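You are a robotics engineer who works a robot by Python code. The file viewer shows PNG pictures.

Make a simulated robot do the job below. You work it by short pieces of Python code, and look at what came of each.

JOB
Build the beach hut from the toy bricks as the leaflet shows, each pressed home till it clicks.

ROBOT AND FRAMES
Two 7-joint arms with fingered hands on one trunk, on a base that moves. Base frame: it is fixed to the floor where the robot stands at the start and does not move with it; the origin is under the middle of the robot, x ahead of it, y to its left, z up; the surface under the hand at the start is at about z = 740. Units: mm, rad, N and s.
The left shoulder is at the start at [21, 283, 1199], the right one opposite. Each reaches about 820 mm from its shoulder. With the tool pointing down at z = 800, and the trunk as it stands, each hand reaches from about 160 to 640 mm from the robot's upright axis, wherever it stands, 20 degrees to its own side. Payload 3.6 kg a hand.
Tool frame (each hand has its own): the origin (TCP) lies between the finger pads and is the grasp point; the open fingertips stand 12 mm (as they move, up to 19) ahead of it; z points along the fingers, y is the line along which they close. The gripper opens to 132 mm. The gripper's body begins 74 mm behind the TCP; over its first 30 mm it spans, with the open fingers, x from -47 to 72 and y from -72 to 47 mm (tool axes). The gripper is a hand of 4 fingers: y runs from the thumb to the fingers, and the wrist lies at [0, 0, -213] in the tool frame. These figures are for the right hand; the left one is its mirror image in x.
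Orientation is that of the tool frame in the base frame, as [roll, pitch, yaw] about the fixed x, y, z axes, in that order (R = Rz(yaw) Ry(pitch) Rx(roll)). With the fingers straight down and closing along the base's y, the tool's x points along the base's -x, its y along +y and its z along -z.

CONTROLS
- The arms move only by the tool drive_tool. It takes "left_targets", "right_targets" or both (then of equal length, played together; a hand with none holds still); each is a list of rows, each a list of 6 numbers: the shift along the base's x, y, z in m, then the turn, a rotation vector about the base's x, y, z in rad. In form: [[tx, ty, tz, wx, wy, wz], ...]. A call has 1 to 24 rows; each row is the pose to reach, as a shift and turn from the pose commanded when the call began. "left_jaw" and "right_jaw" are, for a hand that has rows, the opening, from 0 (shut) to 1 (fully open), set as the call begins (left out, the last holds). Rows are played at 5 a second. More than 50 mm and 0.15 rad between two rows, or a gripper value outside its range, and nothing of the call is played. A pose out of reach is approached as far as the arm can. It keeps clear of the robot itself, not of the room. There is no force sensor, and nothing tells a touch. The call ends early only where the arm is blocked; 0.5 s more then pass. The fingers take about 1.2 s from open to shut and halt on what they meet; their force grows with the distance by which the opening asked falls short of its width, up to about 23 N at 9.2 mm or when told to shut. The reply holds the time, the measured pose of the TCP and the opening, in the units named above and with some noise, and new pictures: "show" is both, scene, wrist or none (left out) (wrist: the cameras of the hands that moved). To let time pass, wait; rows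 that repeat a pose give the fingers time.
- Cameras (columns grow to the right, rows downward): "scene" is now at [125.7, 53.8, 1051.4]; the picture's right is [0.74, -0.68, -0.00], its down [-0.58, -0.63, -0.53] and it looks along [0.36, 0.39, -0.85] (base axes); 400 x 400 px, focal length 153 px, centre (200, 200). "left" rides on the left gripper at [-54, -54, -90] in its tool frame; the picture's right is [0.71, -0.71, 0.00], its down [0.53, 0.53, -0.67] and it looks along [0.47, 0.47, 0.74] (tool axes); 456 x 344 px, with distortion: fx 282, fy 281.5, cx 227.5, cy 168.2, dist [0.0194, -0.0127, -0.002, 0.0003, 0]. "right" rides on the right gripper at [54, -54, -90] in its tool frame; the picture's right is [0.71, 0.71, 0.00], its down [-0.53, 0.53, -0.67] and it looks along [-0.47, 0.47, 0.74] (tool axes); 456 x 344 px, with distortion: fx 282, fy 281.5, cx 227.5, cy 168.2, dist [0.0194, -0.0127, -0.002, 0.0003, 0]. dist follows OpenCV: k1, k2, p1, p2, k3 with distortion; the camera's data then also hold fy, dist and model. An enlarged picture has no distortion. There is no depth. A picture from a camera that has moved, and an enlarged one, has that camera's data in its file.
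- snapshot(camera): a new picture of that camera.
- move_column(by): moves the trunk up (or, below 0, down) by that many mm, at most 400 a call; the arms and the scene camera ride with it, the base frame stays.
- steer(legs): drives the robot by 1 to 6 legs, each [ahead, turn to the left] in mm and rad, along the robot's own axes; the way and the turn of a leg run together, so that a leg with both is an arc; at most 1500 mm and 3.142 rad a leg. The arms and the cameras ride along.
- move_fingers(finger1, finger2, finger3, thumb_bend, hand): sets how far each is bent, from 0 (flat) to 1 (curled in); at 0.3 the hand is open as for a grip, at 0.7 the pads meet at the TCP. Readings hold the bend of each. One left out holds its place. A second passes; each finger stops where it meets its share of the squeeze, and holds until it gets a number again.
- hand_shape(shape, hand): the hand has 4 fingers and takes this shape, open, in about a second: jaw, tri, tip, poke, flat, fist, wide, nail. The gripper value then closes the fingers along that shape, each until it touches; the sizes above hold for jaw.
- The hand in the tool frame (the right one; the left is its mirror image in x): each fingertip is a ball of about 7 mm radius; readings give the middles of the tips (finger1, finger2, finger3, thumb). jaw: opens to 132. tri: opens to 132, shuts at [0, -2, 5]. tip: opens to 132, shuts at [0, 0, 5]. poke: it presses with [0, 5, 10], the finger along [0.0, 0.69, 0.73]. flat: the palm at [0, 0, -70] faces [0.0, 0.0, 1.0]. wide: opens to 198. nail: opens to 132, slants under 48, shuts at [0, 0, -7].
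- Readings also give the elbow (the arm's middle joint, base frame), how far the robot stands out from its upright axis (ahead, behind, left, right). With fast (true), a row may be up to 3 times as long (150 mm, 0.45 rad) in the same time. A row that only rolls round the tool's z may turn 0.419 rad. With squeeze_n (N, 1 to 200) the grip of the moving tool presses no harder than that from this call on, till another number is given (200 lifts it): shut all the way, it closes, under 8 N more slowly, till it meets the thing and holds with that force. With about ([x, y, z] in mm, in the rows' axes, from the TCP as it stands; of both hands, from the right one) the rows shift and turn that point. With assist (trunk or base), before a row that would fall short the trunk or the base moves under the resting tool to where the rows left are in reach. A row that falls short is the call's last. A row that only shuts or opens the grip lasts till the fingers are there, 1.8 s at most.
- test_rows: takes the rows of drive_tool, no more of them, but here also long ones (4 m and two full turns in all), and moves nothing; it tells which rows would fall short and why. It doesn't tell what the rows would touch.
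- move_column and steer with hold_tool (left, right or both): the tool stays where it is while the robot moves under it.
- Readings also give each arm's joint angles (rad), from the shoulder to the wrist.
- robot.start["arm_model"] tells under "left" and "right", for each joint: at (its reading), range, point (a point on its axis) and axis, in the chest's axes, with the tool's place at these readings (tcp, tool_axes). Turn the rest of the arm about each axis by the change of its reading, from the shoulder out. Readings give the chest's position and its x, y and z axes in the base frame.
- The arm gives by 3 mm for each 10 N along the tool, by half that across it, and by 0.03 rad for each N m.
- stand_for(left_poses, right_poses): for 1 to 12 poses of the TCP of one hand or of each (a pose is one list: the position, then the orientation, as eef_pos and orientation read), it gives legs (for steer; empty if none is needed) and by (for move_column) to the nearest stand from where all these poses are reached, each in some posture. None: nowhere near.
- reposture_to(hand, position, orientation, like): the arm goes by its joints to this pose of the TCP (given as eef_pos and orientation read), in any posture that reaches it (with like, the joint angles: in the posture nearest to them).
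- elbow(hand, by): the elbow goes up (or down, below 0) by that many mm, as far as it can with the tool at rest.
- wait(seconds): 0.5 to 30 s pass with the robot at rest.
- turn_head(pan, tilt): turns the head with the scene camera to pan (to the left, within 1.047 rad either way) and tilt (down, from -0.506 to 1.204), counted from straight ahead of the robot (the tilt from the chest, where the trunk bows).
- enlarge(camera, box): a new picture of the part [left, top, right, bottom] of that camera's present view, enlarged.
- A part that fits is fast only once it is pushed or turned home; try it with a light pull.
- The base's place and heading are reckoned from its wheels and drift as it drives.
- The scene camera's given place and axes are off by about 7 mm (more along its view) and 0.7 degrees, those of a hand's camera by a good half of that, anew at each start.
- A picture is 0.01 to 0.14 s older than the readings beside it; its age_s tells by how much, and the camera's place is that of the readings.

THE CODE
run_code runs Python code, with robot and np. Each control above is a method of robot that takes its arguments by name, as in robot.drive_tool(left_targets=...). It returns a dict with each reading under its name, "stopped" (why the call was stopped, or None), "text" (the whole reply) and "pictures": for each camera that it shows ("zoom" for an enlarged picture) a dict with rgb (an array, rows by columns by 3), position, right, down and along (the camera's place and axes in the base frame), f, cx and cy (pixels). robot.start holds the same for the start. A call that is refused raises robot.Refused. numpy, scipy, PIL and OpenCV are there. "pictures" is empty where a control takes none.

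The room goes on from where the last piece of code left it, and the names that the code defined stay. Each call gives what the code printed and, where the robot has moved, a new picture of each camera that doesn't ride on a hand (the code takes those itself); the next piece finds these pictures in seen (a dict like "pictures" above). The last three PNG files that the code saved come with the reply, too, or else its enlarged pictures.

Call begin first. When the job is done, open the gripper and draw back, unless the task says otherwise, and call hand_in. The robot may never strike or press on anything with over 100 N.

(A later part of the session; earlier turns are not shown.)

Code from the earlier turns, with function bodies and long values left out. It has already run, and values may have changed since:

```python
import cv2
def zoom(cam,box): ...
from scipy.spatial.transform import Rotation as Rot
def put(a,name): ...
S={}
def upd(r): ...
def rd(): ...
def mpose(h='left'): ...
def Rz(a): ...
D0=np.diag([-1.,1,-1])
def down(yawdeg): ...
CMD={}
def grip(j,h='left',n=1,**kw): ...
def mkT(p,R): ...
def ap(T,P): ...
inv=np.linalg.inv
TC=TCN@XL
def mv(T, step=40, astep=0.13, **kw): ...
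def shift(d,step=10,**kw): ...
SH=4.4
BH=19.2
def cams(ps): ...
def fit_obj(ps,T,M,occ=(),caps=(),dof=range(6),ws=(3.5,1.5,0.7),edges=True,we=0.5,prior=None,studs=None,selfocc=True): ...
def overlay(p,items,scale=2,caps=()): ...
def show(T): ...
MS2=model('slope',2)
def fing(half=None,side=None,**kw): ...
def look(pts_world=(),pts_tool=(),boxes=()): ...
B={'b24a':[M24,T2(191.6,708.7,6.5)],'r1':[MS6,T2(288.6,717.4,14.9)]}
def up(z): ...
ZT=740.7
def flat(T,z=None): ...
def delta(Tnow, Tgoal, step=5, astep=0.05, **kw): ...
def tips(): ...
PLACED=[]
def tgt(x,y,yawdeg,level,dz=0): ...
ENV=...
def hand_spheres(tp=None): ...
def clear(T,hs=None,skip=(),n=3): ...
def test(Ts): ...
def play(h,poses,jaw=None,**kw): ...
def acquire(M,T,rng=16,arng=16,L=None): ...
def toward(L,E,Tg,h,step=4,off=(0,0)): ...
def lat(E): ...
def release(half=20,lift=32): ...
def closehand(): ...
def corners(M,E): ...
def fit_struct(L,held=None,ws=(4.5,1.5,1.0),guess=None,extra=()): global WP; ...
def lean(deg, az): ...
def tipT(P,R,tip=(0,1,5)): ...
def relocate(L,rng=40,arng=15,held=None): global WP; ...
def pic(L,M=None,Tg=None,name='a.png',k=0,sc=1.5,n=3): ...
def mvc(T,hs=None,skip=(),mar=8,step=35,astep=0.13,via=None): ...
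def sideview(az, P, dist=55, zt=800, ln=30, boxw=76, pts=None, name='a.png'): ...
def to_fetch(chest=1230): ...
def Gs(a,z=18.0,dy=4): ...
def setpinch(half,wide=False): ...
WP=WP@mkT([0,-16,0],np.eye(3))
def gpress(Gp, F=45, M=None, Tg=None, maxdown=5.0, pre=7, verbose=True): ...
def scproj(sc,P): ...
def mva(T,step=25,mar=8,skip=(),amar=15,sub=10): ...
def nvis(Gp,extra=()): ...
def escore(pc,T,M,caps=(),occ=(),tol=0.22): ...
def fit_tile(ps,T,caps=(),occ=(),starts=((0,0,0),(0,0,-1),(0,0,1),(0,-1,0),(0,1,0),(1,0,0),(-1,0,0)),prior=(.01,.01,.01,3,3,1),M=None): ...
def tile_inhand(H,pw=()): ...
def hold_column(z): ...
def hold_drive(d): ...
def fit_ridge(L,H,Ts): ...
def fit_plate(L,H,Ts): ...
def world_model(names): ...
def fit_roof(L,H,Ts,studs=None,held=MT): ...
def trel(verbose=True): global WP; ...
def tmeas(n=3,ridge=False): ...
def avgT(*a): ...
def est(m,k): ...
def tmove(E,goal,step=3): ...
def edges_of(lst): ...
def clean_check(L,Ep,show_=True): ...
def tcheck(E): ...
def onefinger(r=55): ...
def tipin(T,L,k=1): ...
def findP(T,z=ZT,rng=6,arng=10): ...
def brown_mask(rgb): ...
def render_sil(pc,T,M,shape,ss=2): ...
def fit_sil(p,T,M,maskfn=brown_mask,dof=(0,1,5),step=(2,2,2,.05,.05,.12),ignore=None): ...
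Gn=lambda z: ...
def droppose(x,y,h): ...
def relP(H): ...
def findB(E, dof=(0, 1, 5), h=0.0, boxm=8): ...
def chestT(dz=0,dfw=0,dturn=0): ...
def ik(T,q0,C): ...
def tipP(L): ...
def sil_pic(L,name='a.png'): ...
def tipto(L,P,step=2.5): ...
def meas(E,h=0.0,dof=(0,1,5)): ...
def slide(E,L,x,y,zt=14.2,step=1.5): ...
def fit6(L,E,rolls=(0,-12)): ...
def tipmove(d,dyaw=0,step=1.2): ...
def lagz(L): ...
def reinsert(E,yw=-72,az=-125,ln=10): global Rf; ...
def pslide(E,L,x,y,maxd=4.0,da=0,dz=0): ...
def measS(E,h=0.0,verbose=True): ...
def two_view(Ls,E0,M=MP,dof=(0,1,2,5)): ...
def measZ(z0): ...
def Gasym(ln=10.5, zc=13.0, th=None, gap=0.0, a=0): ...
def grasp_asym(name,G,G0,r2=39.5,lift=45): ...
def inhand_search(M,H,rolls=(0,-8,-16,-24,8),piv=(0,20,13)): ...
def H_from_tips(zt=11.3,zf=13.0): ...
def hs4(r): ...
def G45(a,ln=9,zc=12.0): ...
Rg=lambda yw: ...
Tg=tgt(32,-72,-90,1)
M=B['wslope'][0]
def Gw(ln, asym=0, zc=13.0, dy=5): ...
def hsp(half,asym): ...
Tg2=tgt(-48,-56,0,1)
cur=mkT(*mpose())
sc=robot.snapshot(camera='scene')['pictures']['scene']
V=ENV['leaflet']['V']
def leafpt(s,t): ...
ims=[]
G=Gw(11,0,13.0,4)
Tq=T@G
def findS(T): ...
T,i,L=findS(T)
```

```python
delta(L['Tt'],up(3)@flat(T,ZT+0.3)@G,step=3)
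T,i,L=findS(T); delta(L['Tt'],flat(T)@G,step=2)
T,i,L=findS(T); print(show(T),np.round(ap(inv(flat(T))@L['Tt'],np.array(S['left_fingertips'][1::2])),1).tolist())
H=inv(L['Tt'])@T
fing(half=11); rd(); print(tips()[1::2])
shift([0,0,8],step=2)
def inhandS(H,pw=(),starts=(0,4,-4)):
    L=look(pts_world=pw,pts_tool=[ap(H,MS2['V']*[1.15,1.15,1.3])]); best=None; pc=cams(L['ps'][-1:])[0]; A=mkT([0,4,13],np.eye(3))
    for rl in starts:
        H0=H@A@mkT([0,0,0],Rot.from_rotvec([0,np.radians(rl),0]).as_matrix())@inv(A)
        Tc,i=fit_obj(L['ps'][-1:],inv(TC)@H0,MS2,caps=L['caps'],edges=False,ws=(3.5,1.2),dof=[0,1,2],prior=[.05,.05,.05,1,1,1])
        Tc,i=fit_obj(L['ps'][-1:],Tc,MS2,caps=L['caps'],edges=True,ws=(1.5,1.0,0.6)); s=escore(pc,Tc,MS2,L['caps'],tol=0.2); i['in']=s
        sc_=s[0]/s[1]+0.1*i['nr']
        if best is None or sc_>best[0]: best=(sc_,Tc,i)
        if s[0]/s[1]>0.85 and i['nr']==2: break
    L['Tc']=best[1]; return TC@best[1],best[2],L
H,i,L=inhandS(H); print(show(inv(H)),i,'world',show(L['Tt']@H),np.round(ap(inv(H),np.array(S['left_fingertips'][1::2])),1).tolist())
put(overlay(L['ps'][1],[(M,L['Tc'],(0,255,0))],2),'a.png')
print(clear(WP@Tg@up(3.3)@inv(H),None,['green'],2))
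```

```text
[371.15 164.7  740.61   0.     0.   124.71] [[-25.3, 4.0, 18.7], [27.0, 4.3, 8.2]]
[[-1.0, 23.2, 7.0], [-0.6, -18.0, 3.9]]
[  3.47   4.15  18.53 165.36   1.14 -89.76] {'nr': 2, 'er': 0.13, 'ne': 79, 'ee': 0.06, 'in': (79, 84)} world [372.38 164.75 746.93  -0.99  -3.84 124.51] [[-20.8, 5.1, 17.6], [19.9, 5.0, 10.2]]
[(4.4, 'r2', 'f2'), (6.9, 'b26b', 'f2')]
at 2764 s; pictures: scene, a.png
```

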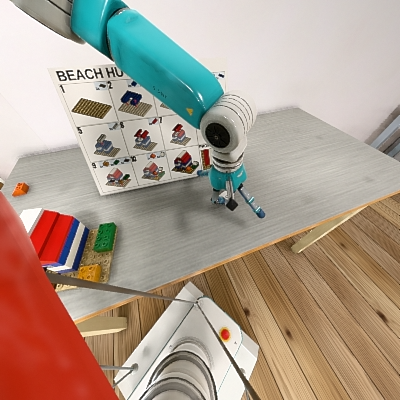

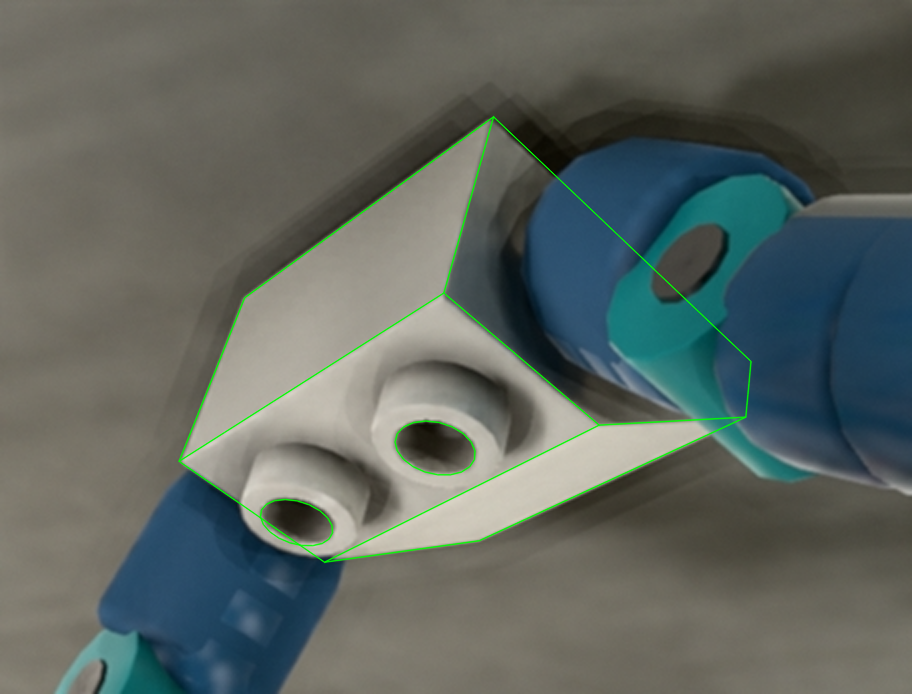

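```python
B.pop('wslope')
p0,R0=CMD['left']; play('left',[(p0+d,R0) for d in([0,0,20],[0,0,0],[-10,10,10],[0,0,0])]); upd(robot.wait(seconds=2.0))
H2,i,L=inhandS(H); print(show(inv(H2)),i['in'],tips()[1::2]); assert np.linalg.norm((inv(H)@H2)[:3,3])<1.5
H=H2; shift([0,0,35],step=10)
Rb=lambda yw: Rz(np.radians(yw))@inv(H)[:3,:3]
mva(mkT([335,190,805],Rb(125+25)),step=60,sub=15)
mva(mkT([325,260,805],Rb(125+85)),step=70,sub=15)
mva(mkT([320,350,805],Rb(270)),step=70,sub=15)
H,i,L=inhandS(H); print(show(inv(H)),i['in'],tips()[1::2])
hold_column(1385); hold_drive(-165)
H,i,L=inhandS(H); print(show(inv(H)),i['in'],tips()[1::2])
put(overlay(L['ps'][0],[(M,L['Tc'],(0,255,0))],2),'a.png')
```

```text
[  3.38   4.08  18.38 165.22   1.07 -89.89] (76, 84) [[-1.0, 23.2, 7.0], [-0.6, -18.0, 3.9]]
[334.8, 190.5, 804.4] [0.932, 0.716, -1.513, 2.004, -2.445, 1.396, -1.196] [479.3, 421.8, 1100.0] [83, 86, 242]
[324.8, 261.7, 804.0] [0.731, 0.695, -1.335, 2.063, -2.395, 1.737, -0.271] [459.0, 454.7, 1056.4] [72, 76, 256]
[319.4, 350.9, 804.6] [0.485, 0.878, -1.133, 2.189, -2.238, 1.742, 0.604] [458.4, 546.3, 1048.1] [55, 58, 238]
[  3.65   4.33  18.64 165.87   0.68 -89.85] (74, 83) [[-0.5, 22.5, 8.1], [-0.6, -18.0, 3.9]]
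None [-25.5, 351.3, 1384.2] [319.4, 350.4, 804.3] [0.389, 0.677, -1.283, 1.66, -2.44, 1.395, 0.422]
None [-138.9, 477.1, -0.855] [317.7, 355.7, 804.6] [0.677, 0.447, -1.194, 1.023, -2.21, 1.316, 0.038]
[  3.83   4.41  18.88 166.6    0.71 -89.73] (71, 78) [[-0.5, 22.5, 8.1], [0.2, -16.8, 3.8]]
at 2785 s; pictures: scene, a.png
```

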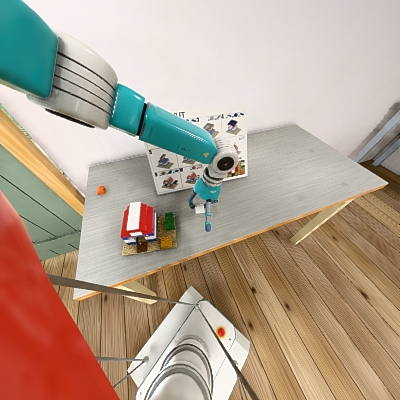

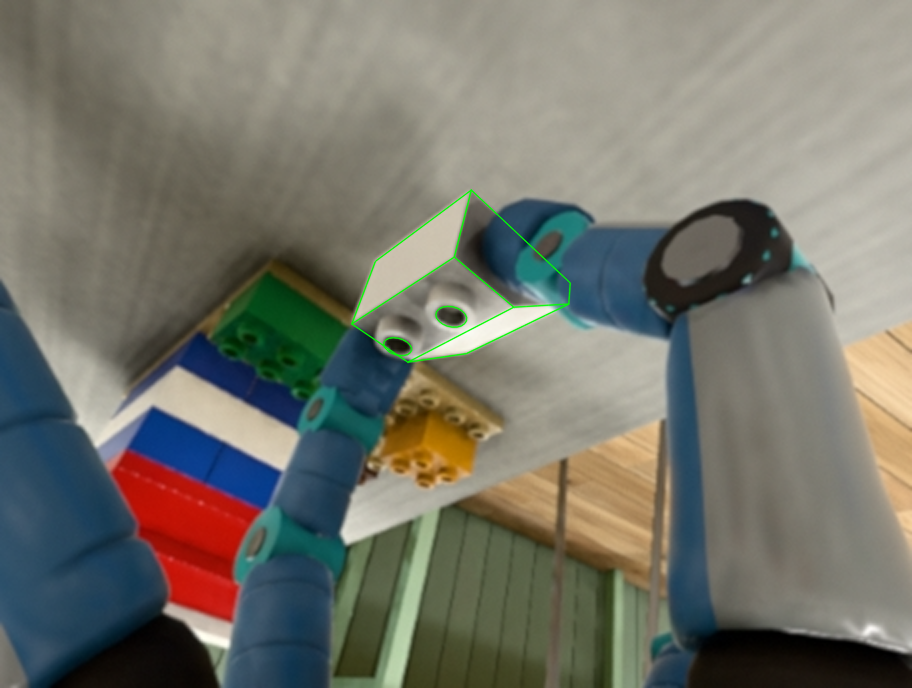

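```python
Tg0=tgt(32,-72,-90,1); A_=mkT([8,0,0],np.eye(3)); Tg=Tg0@A_@mkT([0,0,0],Rot.from_rotvec([0,np.radians(4),0]).as_matrix())@inv(A_)
print(clear(WP@Tg@up(3.3)@inv(H),None,['green'],2))
def relS(H,Tg,reloc=False):
    H,i,L=inhandS(H,pw=[ap(WP@Tg,MS2['V']*[1.0,1.0,0]+np.sign(MS2['V'])*[24,24,0])])
    if reloc: relocate(L,held=(MS2,H),rng=12,arng=4)
    Ts,j=fit_struct(L,(MS2,H)); E=inv(Ts@Tg)@L['Tc']
    print('E',show(E),'hand',show(inv(H)),i['in'],'| struct',j['nr'],j['er']); return E,H,L
A=WP@mkT([0,-14,34],np.eye(3))@Tg@inv(H)
mvc(A,via=[mkT([315,400,A[2,3]],A[:3,:3])],step=18)
E,H,L=relS(H,Tg,True); pic(L,M,name='b.png',sc=2)
toward(L,E,Tg,18,off=(0,-6)); E,H,L=relS(H,Tg)
toward(L,E,Tg,9,off=(0,-2.5)); E,H,L=relS(H,Tg)
for k in range(6):
    toward(L,E,Tg,6.4 if k%2==0 else 5.7); E,H,L=relS(H,Tg)
    if lat(E)<0.6 or E[2,3]<4.0: break
pic(L,M,sc=2); print(clear(L['Tt'],None,['green'],2))
```

```text
[(8.7, 'r2', 'f2'), (10.7, 'b26b', 'f2')]
relocate [(10.8, -1.0, 0.0, 0.0), (3.7, -12.0, -2.0, 2.5), (3.5, 6.0, -4.0, 0.0)]
E [11.54  1.98 34.9  -0.17 -0.4   0.27] hand [  3.45   4.17  18.55 166.23   0.65 -89.99] (69, 80) | struct 33 0.109
E [ 5.23 -0.25 19.02 -0.05  0.26  0.14] hand [  3.43   4.16  18.53 166.38   0.64 -89.98] (70, 80) | struct 28 0.105
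E [ 2.12 -0.27  8.05  0.33  0.37 -0.37] hand [  3.39   4.11  18.47 166.51   0.71 -89.89] (69, 80) | struct 24 0.101
E [-0.07  1.26  6.2  -0.27  0.09  0.06] hand [  3.39   4.1   18.46 166.55   0.69 -89.89] (64, 80) | struct 24 0.114
E [-1.04 -0.82  4.96  0.04 -0.49  0.15] hand [  3.43   4.13  18.52 166.58   0.72 -89.89] (65, 80) | struct 24 0.1
E [0.07 0.21 6.52 0.18 0.06 0.12] hand [  3.4    4.11  18.46 166.58   0.68 -89.89] (64, 80) | struct 25 0.097
[(9.4, 'r2', 'f2'), (11.3, 'b26b', 'f2')]
at 2793 s; pictures: scene, b.png, a.png
```

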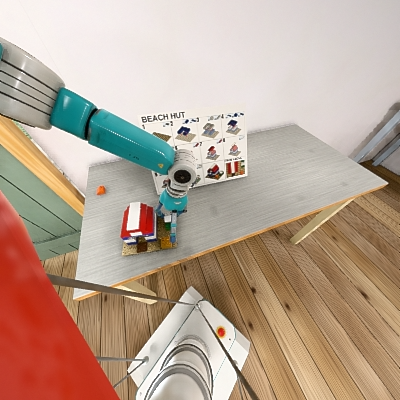

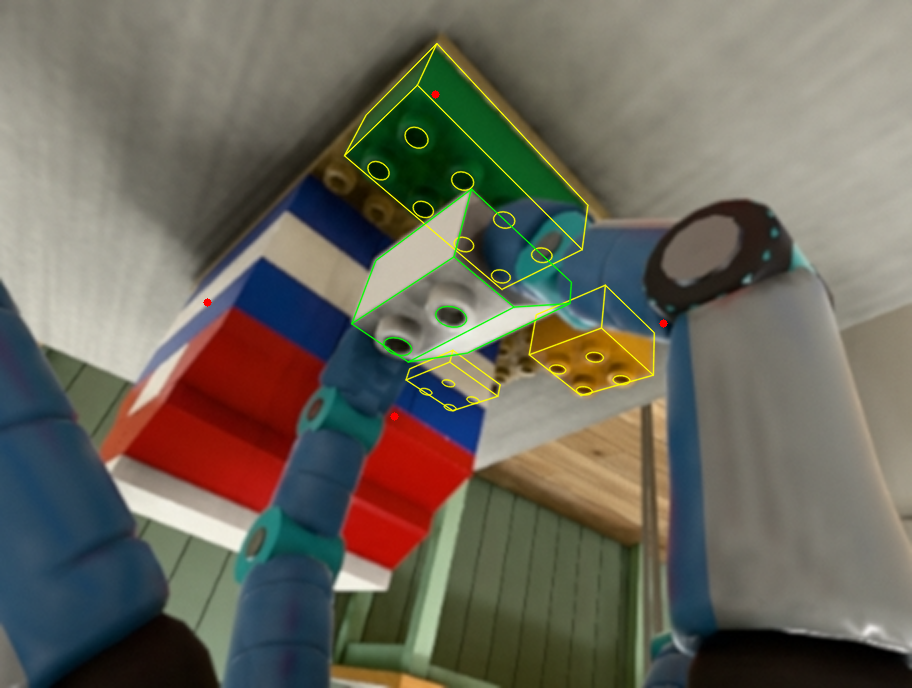

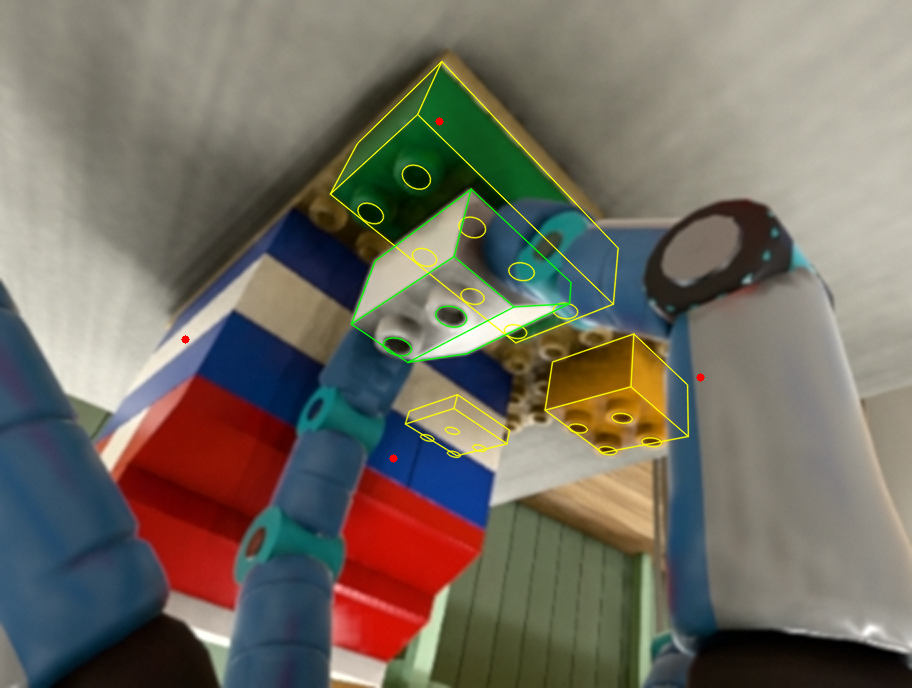

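```python
Tg=Tg0@A_@mkT([0,0,0],Rot.from_rotvec([0,np.radians(1.5),0]).as_matrix())@inv(A_)
for k in range(6):
    toward(L,E,Tg,6.3 if k%2==0 else 5.6); E,H,L=relS(H,Tg)
    if lat(E)<0.6 or E[2,3]<4.0: break
for k in range(4):
    if E[2,3]<3.8: break
    toward(L,E,Tg,3.0 if k==0 else E[2,3]-1.0,step=2); E,H,L=relS(H,Tg)
print(clear(L['Tt'],None,['green'],2)); pic(L,M,name='b.png',sc=2)
assert E[2,3]<4.2 and lat(E)<0.9
fing(half=18.5); rd(); print(tips()[1::2])
t=np.array(S['left_fingertips'])
if t[1,1]-t[3,1]<48.5: fing(half=18.5); rd(); print(tips()[1::2])
shift([0,0,10],step=3); shift([0,0,10],step=5); shift(WP[:3,:3]@[0,-8,14],step=8)
def checkS(Tg,z0):
    L=look([ap(WP@Tg,MS2['V']*[1.0,1.0,0]+np.sign(MS2['V'])*[24,24,0]),ap(WP@Tg@up(z0),MS2['V']*[1.2,1.2,1.3])])
    Ts,j=fit_struct(L,extra=[(MS2,Tg@up(z0))]); occ=[(m,Ts@t_) for n,m,t_ in PLACED]
    Tc,i=fit_obj(L['ps'][-1:],Ts@Tg@up(z0),MS2,caps=L['caps'],occ=occ,edges=False,ws=(3.0,1.2),dof=[0,1,2],prior=[.05,.05,.05,1,1,1])
    Tc,i=fit_obj(L['ps'][-1:],Tc,MS2,caps=L['caps'],occ=occ,edges=True,ws=(1.2,0.9,0.6)); L['Tc']=Tc; E=inv(Ts@Tg)@Tc
    print('check',show(E),i,escore(cams(L['ps'][-1:])[0],Tc,MS2,L['caps'],occ,tol=0.2),j['nr']); return E,L
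Tg=Tg0; E,L=checkS(Tg,3.5); pic(L,M,k=2,sc=2)
```

```text
E [-1.01 -0.09  7.14 -0.1   0.45 -0.22] hand [  3.34   4.1   18.42 166.54   0.63 -89.91] (67, 80) | struct 23 0.105
E [ 0.01 -0.61  5.6  -0.29  0.11 -0.28] hand [  3.42   4.13  18.51 166.66   0.7  -89.84] (67, 80) | struct 24 0.085
E [ 0.03  0.34  6.05  0.07 -0.46  0.27] hand [  3.39   4.11  18.48 166.64   0.7  -89.86] (66, 80) | struct 25 0.094
E [ 0.11 -0.12  3.86 -0.42 -0.16 -0.03] hand [  3.71   4.07  18.12 166.34   1.15 -89.74] (69, 81) | struct 26 0.103
E [-0.03 -0.16  3.61 -1.34 -0.02 -0.16] hand [  4.05   4.09  17.82 166.4    2.62 -89.64] (68, 85) | struct 27 0.098
[(6.8, 'r2', 'f2'), (8.7, 'b26b', 'f2')]
[[0.3, 27.2, 5.3], [-0.3, -25.5, 5.3]]
check [ 0.18 -0.05  3.93 -0.97  1.12 -0.15] {'nr': 2, 'er': 0.156, 'ne': 79, 'ee': 0.069} (64, 84) 34
at 2804 s; pictures: scene, b.png, a.png
```

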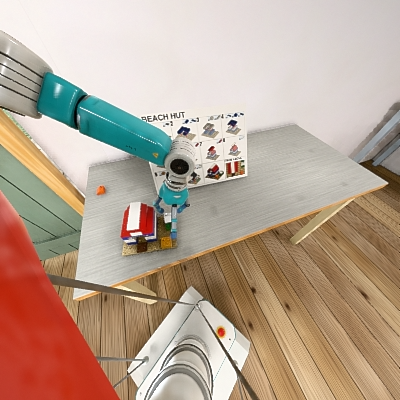

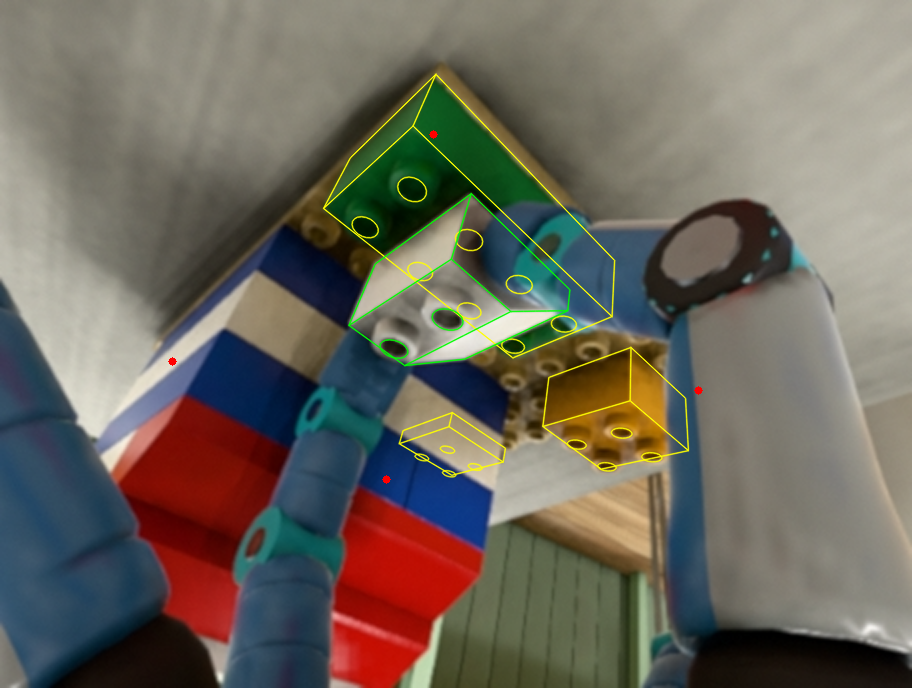

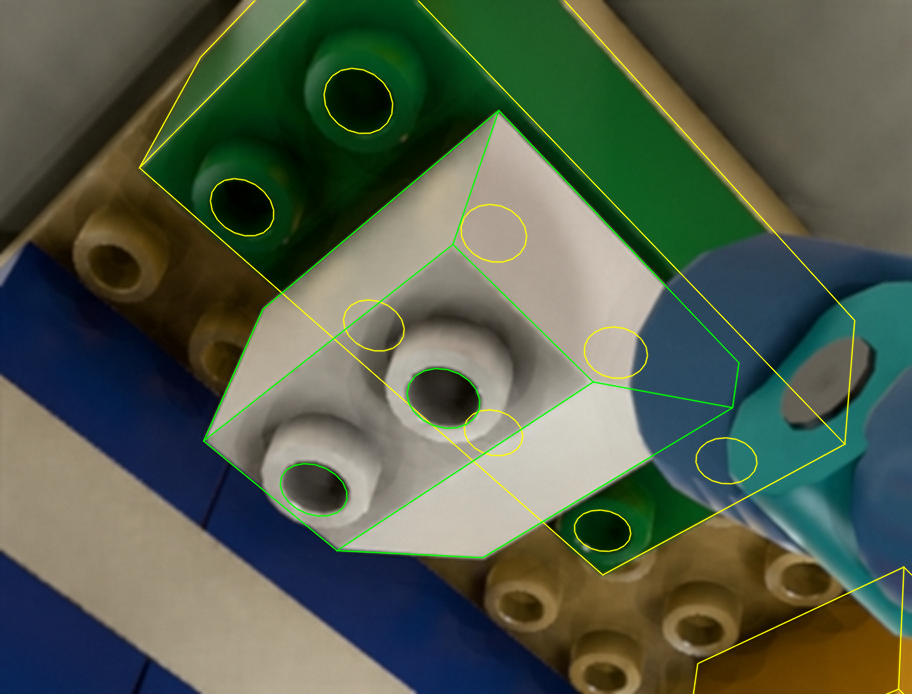

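```python
shift(WP[:3,:3]@[0,-25,25]); closehand(); print(tips())
Gp=Tg@mkT([0,1.0,BH+SH+3.5+12],down(135))
print(clear(WP@up(-4)@Gp,None,['green'],2),nvis(Gp,[(M,Tg)]))
mvc(WP@up(16)@Gp,mar=3,step=12)
ok=gpress(Gp,F=46,M=M,Tg=Tg,maxdown=7); print(ok)
shift(WP[:3,:3]@[0,-14,18]); grip(0.5)
E,L=checkS(Tg,0.5); print(np.round(corners(M,E)[1],2),show(WP)); pic(L,M,k=2,sc=2)
```

```text
[[-3.7, 0.4, 6.7], [0.0, 6.2, 6.5], [4.3, 0.3, 5.7], [0.3, -5.3, 5.1]]
[(15.3, 'r2', 'f2'), (20.2, 'b22a', 'f2')] 10
press [[0.3, 0.8, -0.1], [-0.5, -0.6, -2.8, 4], [-1.1, -0.0, -4.3, 19], [-1.7, -0.1, -5.0, 37], [-3.9, -0.5, -6.7, 42], [-3.8, -0.5, -6.6, 49]] [[0.0, 6.2, 6.5], [-0.5, -5.5, 3.3]]
True
check [ 0.24  0.18  1.52 -0.74  0.07 -0.28] {'nr': 2, 'er': 0.055, 'ne': 82, 'ee': 0.043} (77, 85) 32
[1.63 1.42 1.61 1.41] [273.94 539.84 750.48  -0.09   0.14   1.59]
at 2828 s; pictures: scene, a.png
```

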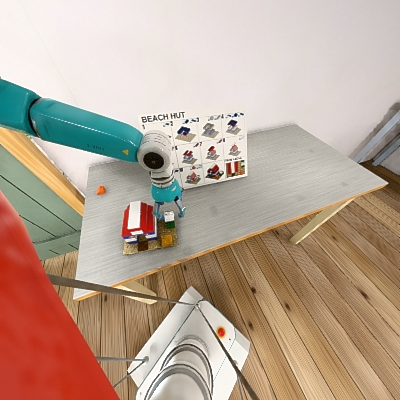

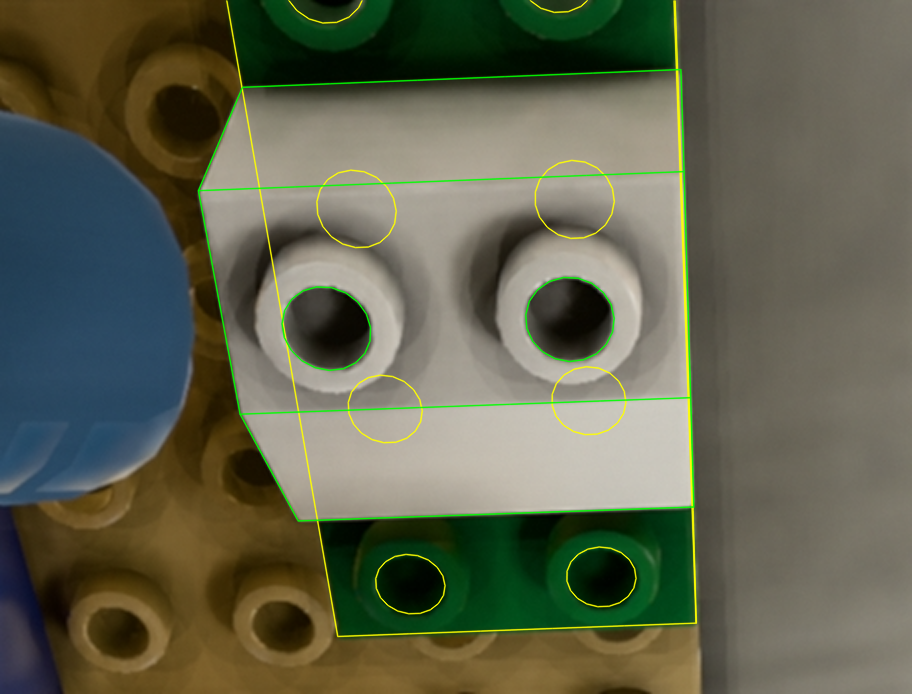

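```python
PLACED.append(('wslope',M,Tg))
shift(WP[:3,:3]@[0,-25,10]); grip(0.9); rd()
p=sideview(-90,[32,-88,14.8],dist=50,zt=795,ln=28,pts=[[20,-88,14.8],[44,-88,14.8],[32,-88,20]],name='a.png')
```

```text
at 2835 s; pictures: scene, a.png
```

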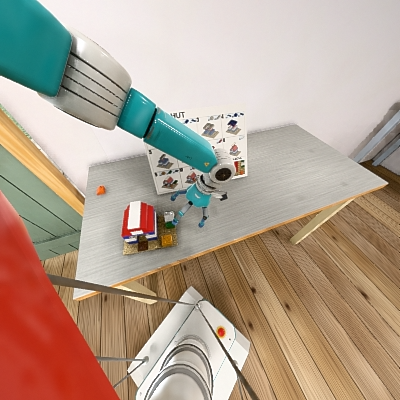

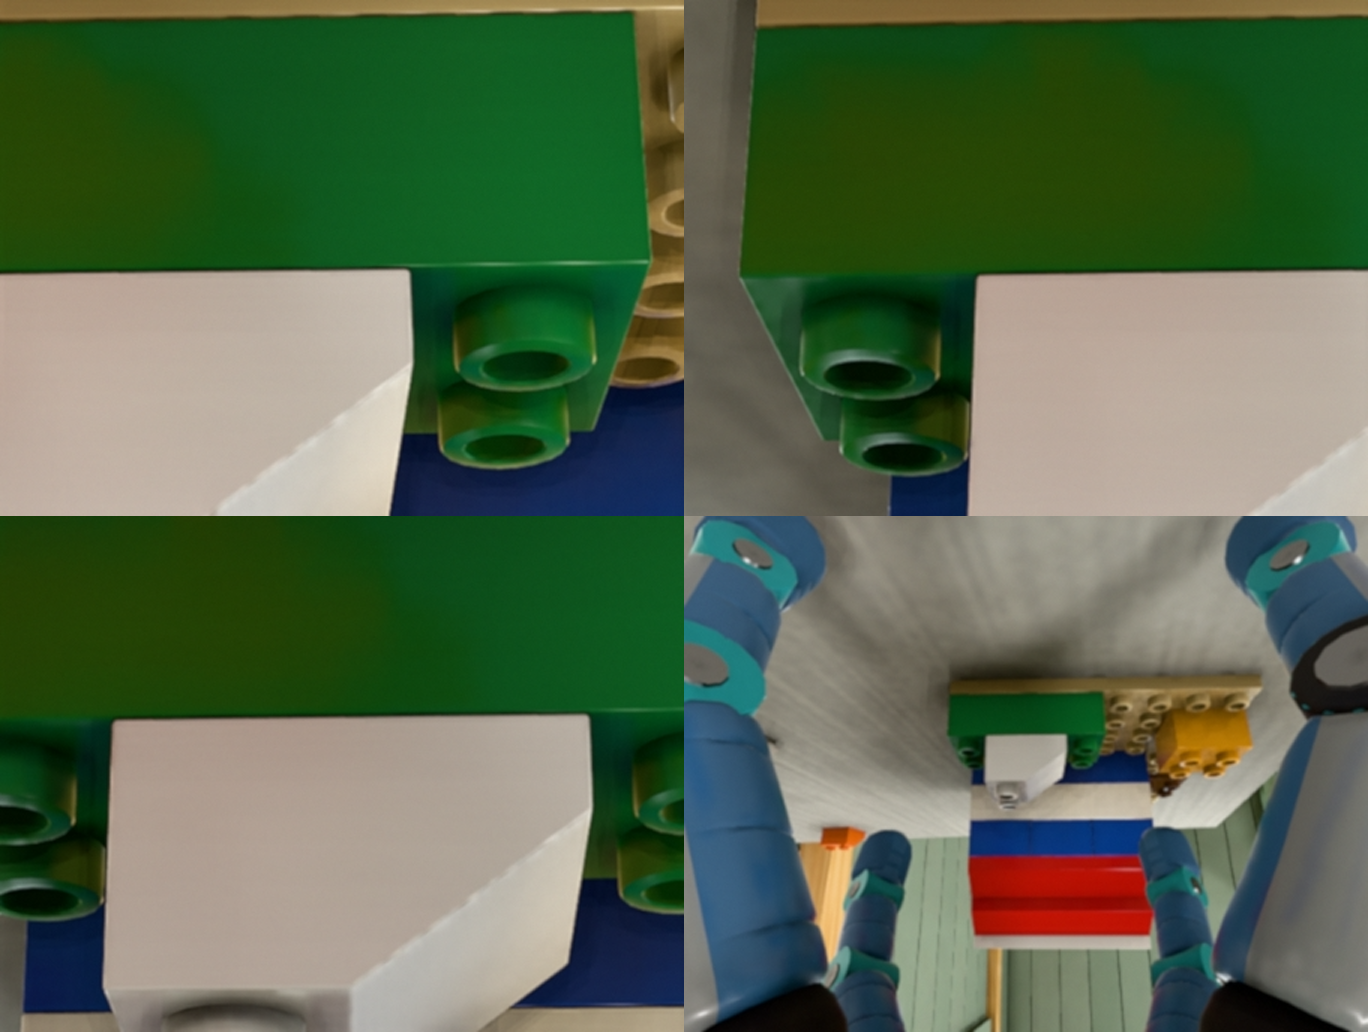

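```python
cur=mkT(*mpose()); mvc(mkT([300,470,905],down(0)),via=[mkT([cur[0,3],cur[1,3],905],cur[:3,:3])],step=25)
upd(robot.hand_shape(shape='wide',hand='left')); rd(); rd(); setpinch(22.5)
mva(mkT([430,660,905],down(40)),step=70,sub=30)
hold_column(1250)
M,T=B['orange']; T=flat(T,ZT); G=Gs(-90); Tq=T@G
print(show(Tq),clear(Tq,None,['orange']),test([up(60)@Tq,Tq]))
mva(up(60)@Tq,step=50,sub=25)
T,i,L=acquire(M,T,rng=14,arng=14); T,i,L=findS(T); print(show(T),i)
put(overlay(L['ps'][0],[(M,L['Tc'],(0,255,0))],2),'a.png')
```

```text
[431.8, 660.0, 903.5] [0.033, 1.461, -0.873, 1.731, -1.906, 0.778, 0.354] [335.2, 837.1, 1329.2] [151, 164, 247]
None [-134.5, 477.7, 1252.6] [430.6, 660.1, 904.0] [0.012, 1.885, -0.782, 2.033, -1.609, 0.75, 0.34]
[508.26 759.57 758.7  180.     0.   -79.  ] [(5.6, 'table', 'f2'), (109.3, 'foot', 'f3'), (109.4, 'leaflet', 'f3')] every row is in reach
[509.5, 760.5, 819.4] [-0.051, 1.635, -0.845, 1.466, -1.347, 0.686, 0.796] [334.3, 843.0, 1251.9] [164, 250, 152]
acquire score 1.7/2 shift [-1.  5.] 2 [ 509.73  759.45  740.7     0.      0.   -168.68] {'nr': 4, 'er': 0.066, 'ne': 0, 'ee': None}
[ 509.48  758.58  739.39    0.      0.   -168.42] {'nr': 2, 'er': 0.036, 'ne': 95, 'ee': 0.09}
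at 2855 s; pictures: scene, a.png
```

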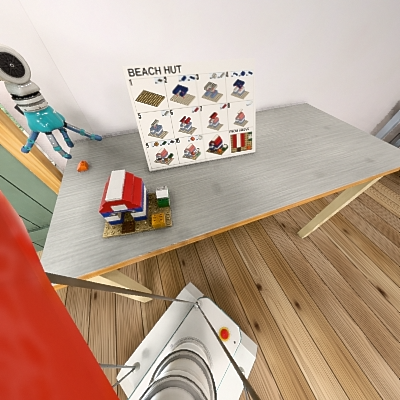

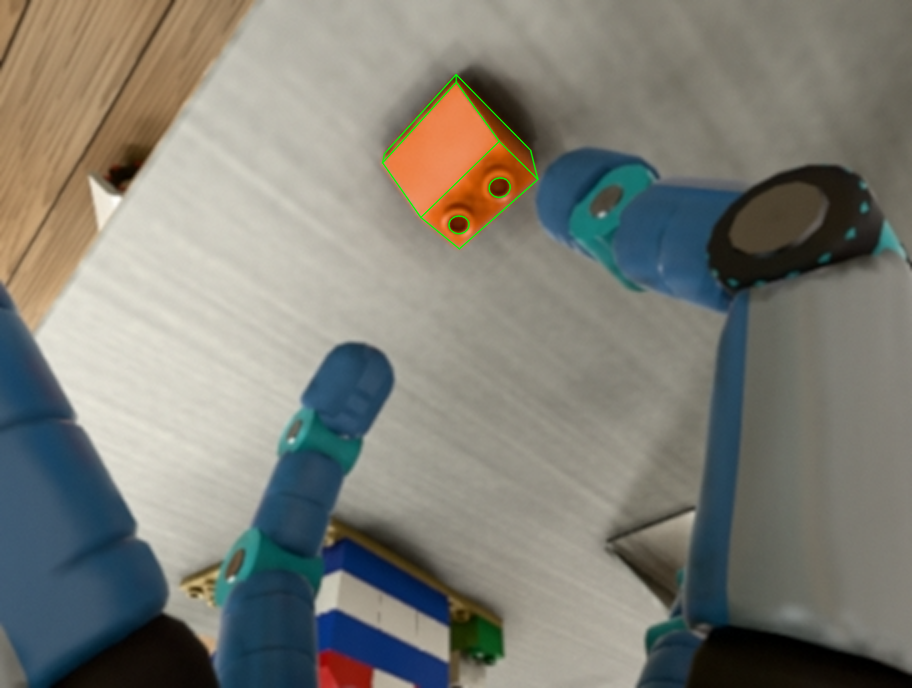

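```python
mv(up(22)@flat(T,ZT)@G,step=10)
T,i,L=findS(flat(T,ZT)); print(show(T),i); delta(L['Tt'],up(8)@flat(T)@G,step=4)
T,i,L=findS(T); print(show(T)); delta(L['Tt'],flat(T)@G,step=3)
T,i,L=findS(T); e=inv(flat(T)@G)@L['Tt']; print(show(T),show(e))
if np.linalg.norm(e[:3,3])>1.3:
    delta(L['Tt'],flat(T)@G,step=2); T,i,L=findS(T); e=inv(flat(T)@G)@L['Tt']; print(show(T),show(e))
assert np.linalg.norm(e[:3,3])<2.5
H=inv(L['Tt'])@T
fing(half=11); rd(); print(tips()[1::2])
shift([0,0,8],step=2)
H,i,L=inhandS(H); print(show(inv(H)),i,'world',show(L['Tt']@H))
put(overlay(L['ps'][1],[(M,L['Tc'],(0,255,0))],2),'a.png')
Tg=tgt(-48,-56,0,1); print(clear(WP@Tg@up(3.3)@inv(H),None,['yellow'],3))
```

```text
[ 510.    759.51  740.79    0.      0.   -168.37] {'nr': 2, 'er': 0.113, 'ne': 81, 'ee': 0.07}
[ 509.3   759.63  740.5     0.      0.   -168.47]
[ 508.77  757.83  740.98    0.      0.   -168.4 ] [-0.03 -0.55 -1.18  0.07  0.42 -0.39]
[ 508.93  759.02  740.87    0.      0.   -168.45] [-0.22  0.22 -0.53  0.31 -0.15  0.14]
[[0.3, 21.5, 5.7], [0.3, -19.3, 5.7]]
[  -0.54    3.67   18.7  -178.21   -0.63   90.25] {'nr': 2, 'er': 0.185, 'ne': 64, 'ee': 0.097, 'in': (64, 75)} world [ 507.5   757.76  747.59   -0.69   -1.57 -168.83]
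[(5.8, 'r3', 'f3'), (6.4, 'w26c', 'f3'), (6.5, 'r4', 'f3')]
at 2864 s; pictures: scene, a.png
```

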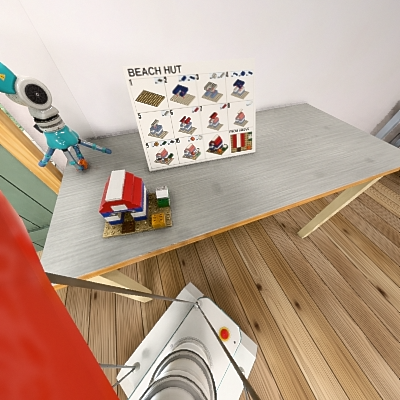

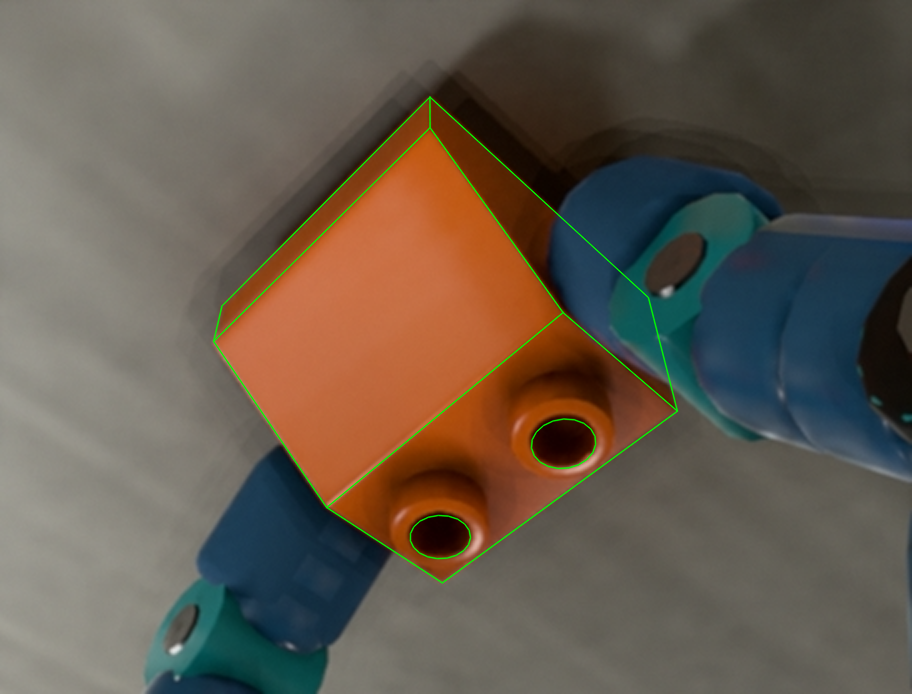

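```python
B.pop('orange'); shift([0,0,45],step=10)
mva(mkT([470,700,860],down(60)),step=50,sub=18)
mva(mkT([420,650,905],down(0)),step=50,sub=18)
hold_column(1385)
mva(mkT([330,540,905],down(-60)),step=60,sub=20)
H,i,L=inhandS(H); print(show(inv(H)),i['in'])
Tg0=Tg.copy(); A_=mkT([-8,0,0],np.eye(3)); Tg=Tg0@A_@mkT([0,0,0],Rot.from_rotvec([0,np.radians(-2),0]).as_matrix())@inv(A_)
print(clear(WP@Tg@up(3.3)@inv(H),None,['yellow'],2))
A=WP@mkT([-10,-4,36],np.eye(3))@Tg@inv(H); print(test([mkT([A[0,3],A[1,3],905],A[:3,:3]),A,WP@Tg@inv(H)]))
mvc(A,via=[mkT([A[0,3],A[1,3],905],A[:3,:3])],step=18)
E,H,L=relS(H,Tg,True); pic(L,M,name='a.png',sc=2); print(S['left_joint angles'])
```

```text
[468.1, 700.4, 860.5] [-0.019, 1.763, -0.824, 1.789, -1.531, 0.709, 0.438] [335.7, 838.6, 1293.4] [136, 198, 203]
[419.8, 650.4, 904.3] [0.021, 1.873, -0.773, 2.077, -1.656, 0.771, -0.298] [334.5, 832.4, 1327.4] [155, 157, 260]
None [-135.9, 477.9, 1380.4] [419.0, 649.7, 904.9] [0.044, 1.466, -0.881, 1.787, -1.944, 0.796, -0.284]
[331.4, 541.9, 904.0] [0.278, 1.271, -1.061, 2.014, -2.241, 1.052, -0.864] [356.4, 781.6, 1278.2] [204, 206, 291]
[  -0.6     3.67   19.2  -177.94   -0.07   90.16] (70, 73)
[(7.8, 'r3', 'f3'), (8.3, 'r4', 'f3')]
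every row is in reach
relocate [(18.0, 1.0, 1.0, 0.0), (4.6, -3.0, 9.0, -2.0), (3.1, 4.0, -12.0, 3.5)]
E [-11.86  -5.25  38.09  -0.48  -0.05   0.23] hand [  -0.44    3.84   18.64 -177.98   -0.53   90.29] (60, 75) | struct 46 0.09
[0.332, 0.867, -1.299, 1.881, -2.564, 1.15, -1.037]
at 2881 s; pictures: scene, a.png
```

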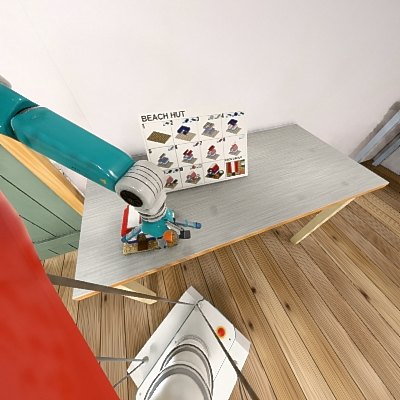

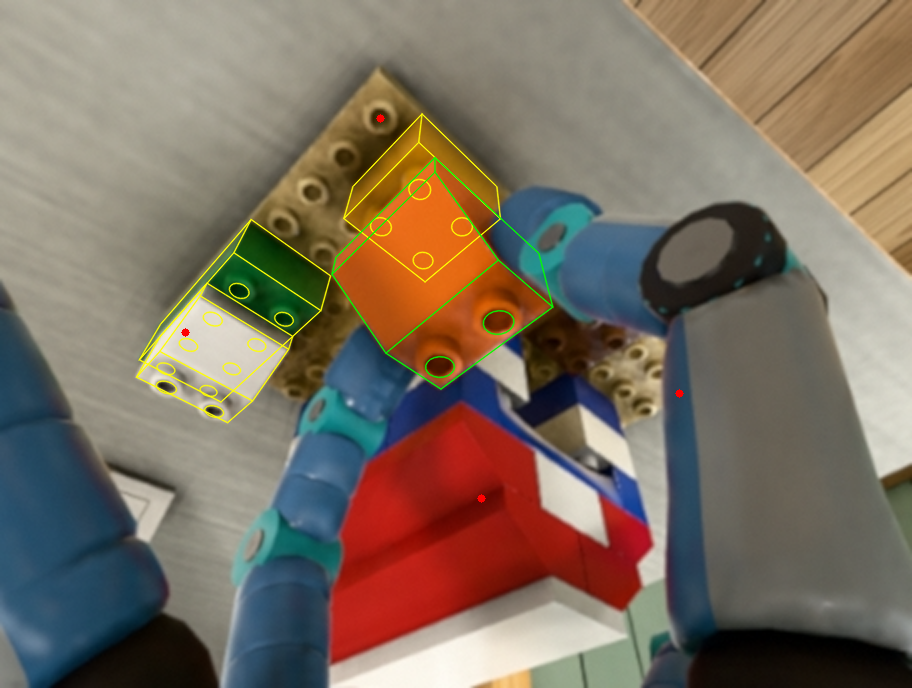

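```python
toward(L,E,Tg,20,off=(-4,0)); E,H,L=relS(H,Tg)
toward(L,E,Tg,9,off=(-1.5,0)); E,H,L=relS(H,Tg)
for k in range(7):
    toward(L,E,Tg,6.3 if k%2==0 else 5.6); E,H,L=relS(H,Tg)
    if lat(E)<0.6 or E[2,3]<4.0: break
for k in range(4):
    if E[2,3]<3.85: break
    toward(L,E,Tg,3.0 if k==0 else E[2,3]-1.0,step=2); E,H,L=relS(H,Tg)
print(clear(L['Tt'],None,['yellow'],2)); pic(L,M,name='b.png',sc=2)
assert E[2,3]<4.2 and lat(E)<0.9
release(20,lift=22); shift(WP[:3,:3]@[-6,-3,12],step=8)
Tg=Tg0; E,L=checkS(Tg,3.5); pic(L,M,k=2,sc=2)
```

```text
E [-1.52  0.68 18.5  -0.14  0.47 -0.07] hand [  -0.61    3.7    18.93 -178.48   -0.7    90.29] (60, 74) | struct 36 0.084
E [-2.68 -1.38  8.84  0.04  0.33  0.02] hand [  -0.51    3.8    18.74 -178.41   -0.51   90.17] (62, 74) | struct 33 0.079
E [ 0.43 -0.49  5.9  -0.08 -0.16 -0.11] hand [  -0.54    3.72   18.81 -178.45   -0.6    90.3 ] (61, 74) | struct 31 0.118
E [ 0.39  0.88  6.29 -0.7  -0.08 -0.26] hand [  -0.76    3.44   19.4  -178.49   -1.16   90.42] (56, 73) | struct 32 0.077
E [ 0.6   0.92  7.17  1.45 -0.38  0.81] hand [  -0.28    4.07   18.31 -178.26    0.04   89.92] (64, 77) | struct 34 0.076
E [-0.36 -0.71  4.73 -0.04  0.37 -0.26] hand [  -0.34    3.98   18.38 -178.25   -0.02   90.  ] (60, 76) | struct 29 0.077
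E [ 0.81  0.11  6.96 -0.36  0.26 -0.25] hand [  -0.39    3.91   18.57 -178.47   -0.19   89.97] (63, 75) | struct 30 0.086
E [ 0.16  0.98  5.39  0.31 -0.12  0.2 ] hand [  -0.33    4.01   18.43 -178.29   -0.09   90.01] (62, 76) | struct 31 0.077
E [ 0.09  0.31  6.47 -0.42  0.08  0.13] hand [  -0.47    3.82   18.7  -178.42   -0.39   90.13] (62, 74) | struct 31 0.089
E [ 0.31  0.2   3.54  0.57 -0.05 -0.13] hand [  -0.61    3.72   18.2  -178.4     0.07   89.88] (59, 75) | struct 30 0.085
[(7.4, 'r3', 'f3'), (7.8, 'r4', 'f3')]
open [[-0.5, 28.4, 5.4], [0.5, -28.1, 4.9]]
check [-1.48 -1.03  5.62 -0.44  0.51  0.95] {'nr': 2, 'er': 0.338, 'ne': 80, 'ee': 0.103} (59, 88) 53
at 2897 s; pictures: scene, b.png, a.png
```

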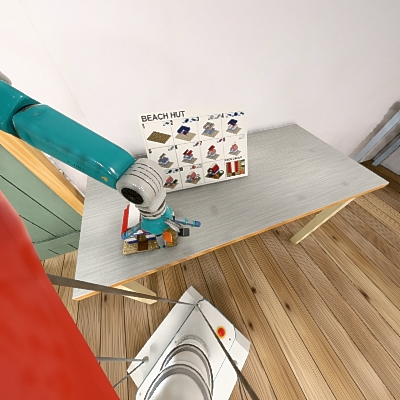

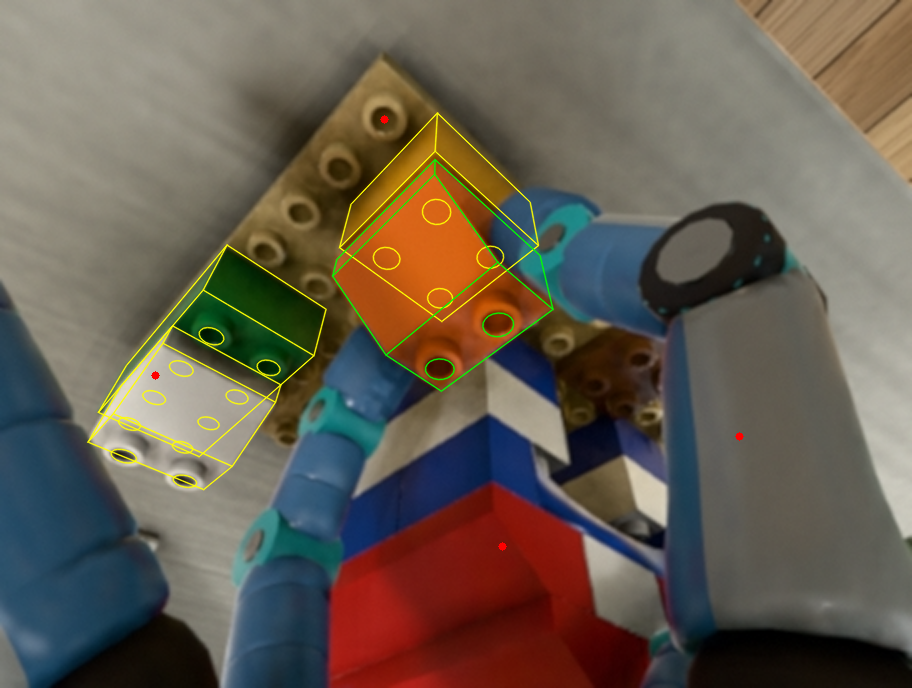

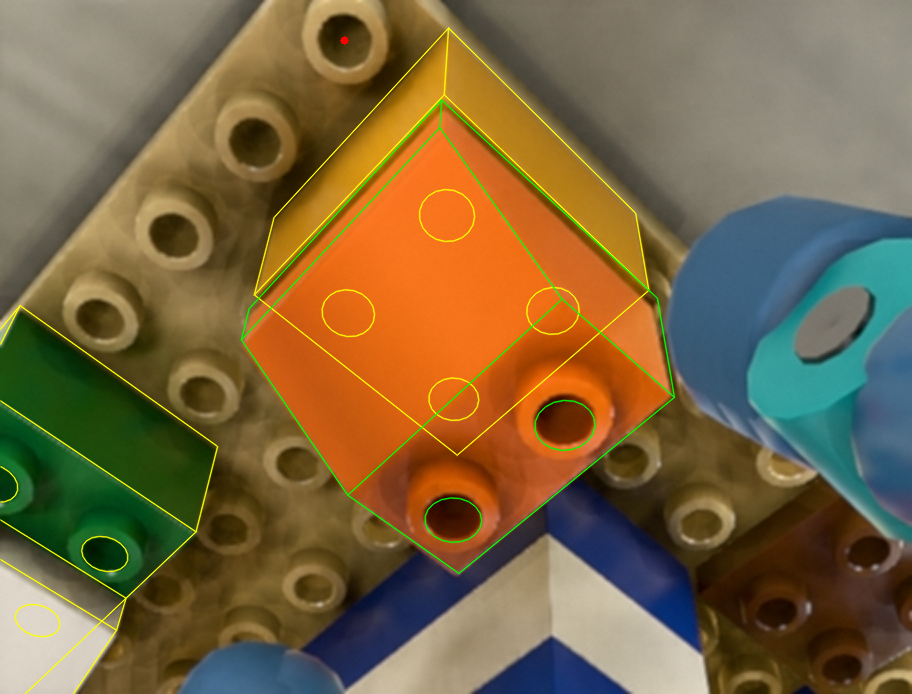

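```python
rd()
print(S['left_eef_pos'],S['left_joint angles'])
print(np.round(inv(WP)@mkT(*mpose()),2))
print(clear(mkT(*mpose()),None,[],4))
E,L=checkS(Tg,4.0)
pic(L,MS2,Tg,'a.png',k=0)
put(L['ps'][-1]['rgb'],'b.png')
```

```text
[220.9, 482.6, 821.5] [0.346, 0.876, -1.304, 1.868, -2.55, 1.143, -1.059]
[[  0.     1.     0.01 -53.98]
 [  1.    -0.     0.01 -55.81]
 [  0.01   0.01  -1.    69.91]
 [  0.     0.     0.     1.  ]]
[(13.1, 'tile', 'f3'), (13.6, 'r4', 'f3'), (15.1, 'r3', 'f3'), (19.1, 'r1', 'f3')]
check [-1.5  -1.07  5.68 -0.44  0.58  1.01] {'nr': 2, 'er': 0.369, 'ne': 81, 'ee': 0.09} (60, 88) 55
at 2898 s; pictures: scene, a.png, b.png
```

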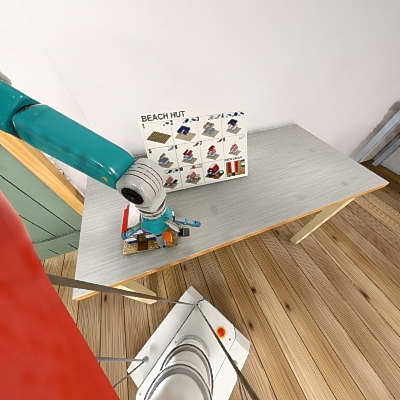

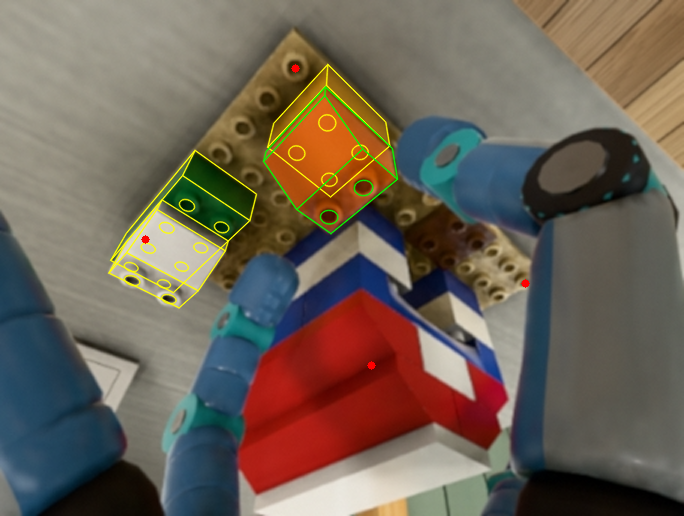

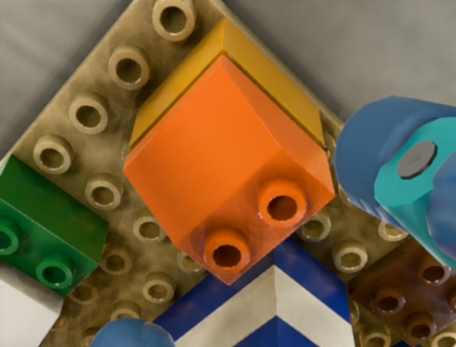

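```python
shift(WP[:3,:3]@np.array([-15,-20,25.]),step=10)
rd(); print(clear(mkT(*mpose()),None,[],4))
```

```text
[(33.5, 'tile', 'f3'), (36.0, 'r4', 'f3'), (36.1, 'r3', 'f3'), (47.1, 'w26c', 'f3')]
at 2900 s; pictures: scene
```

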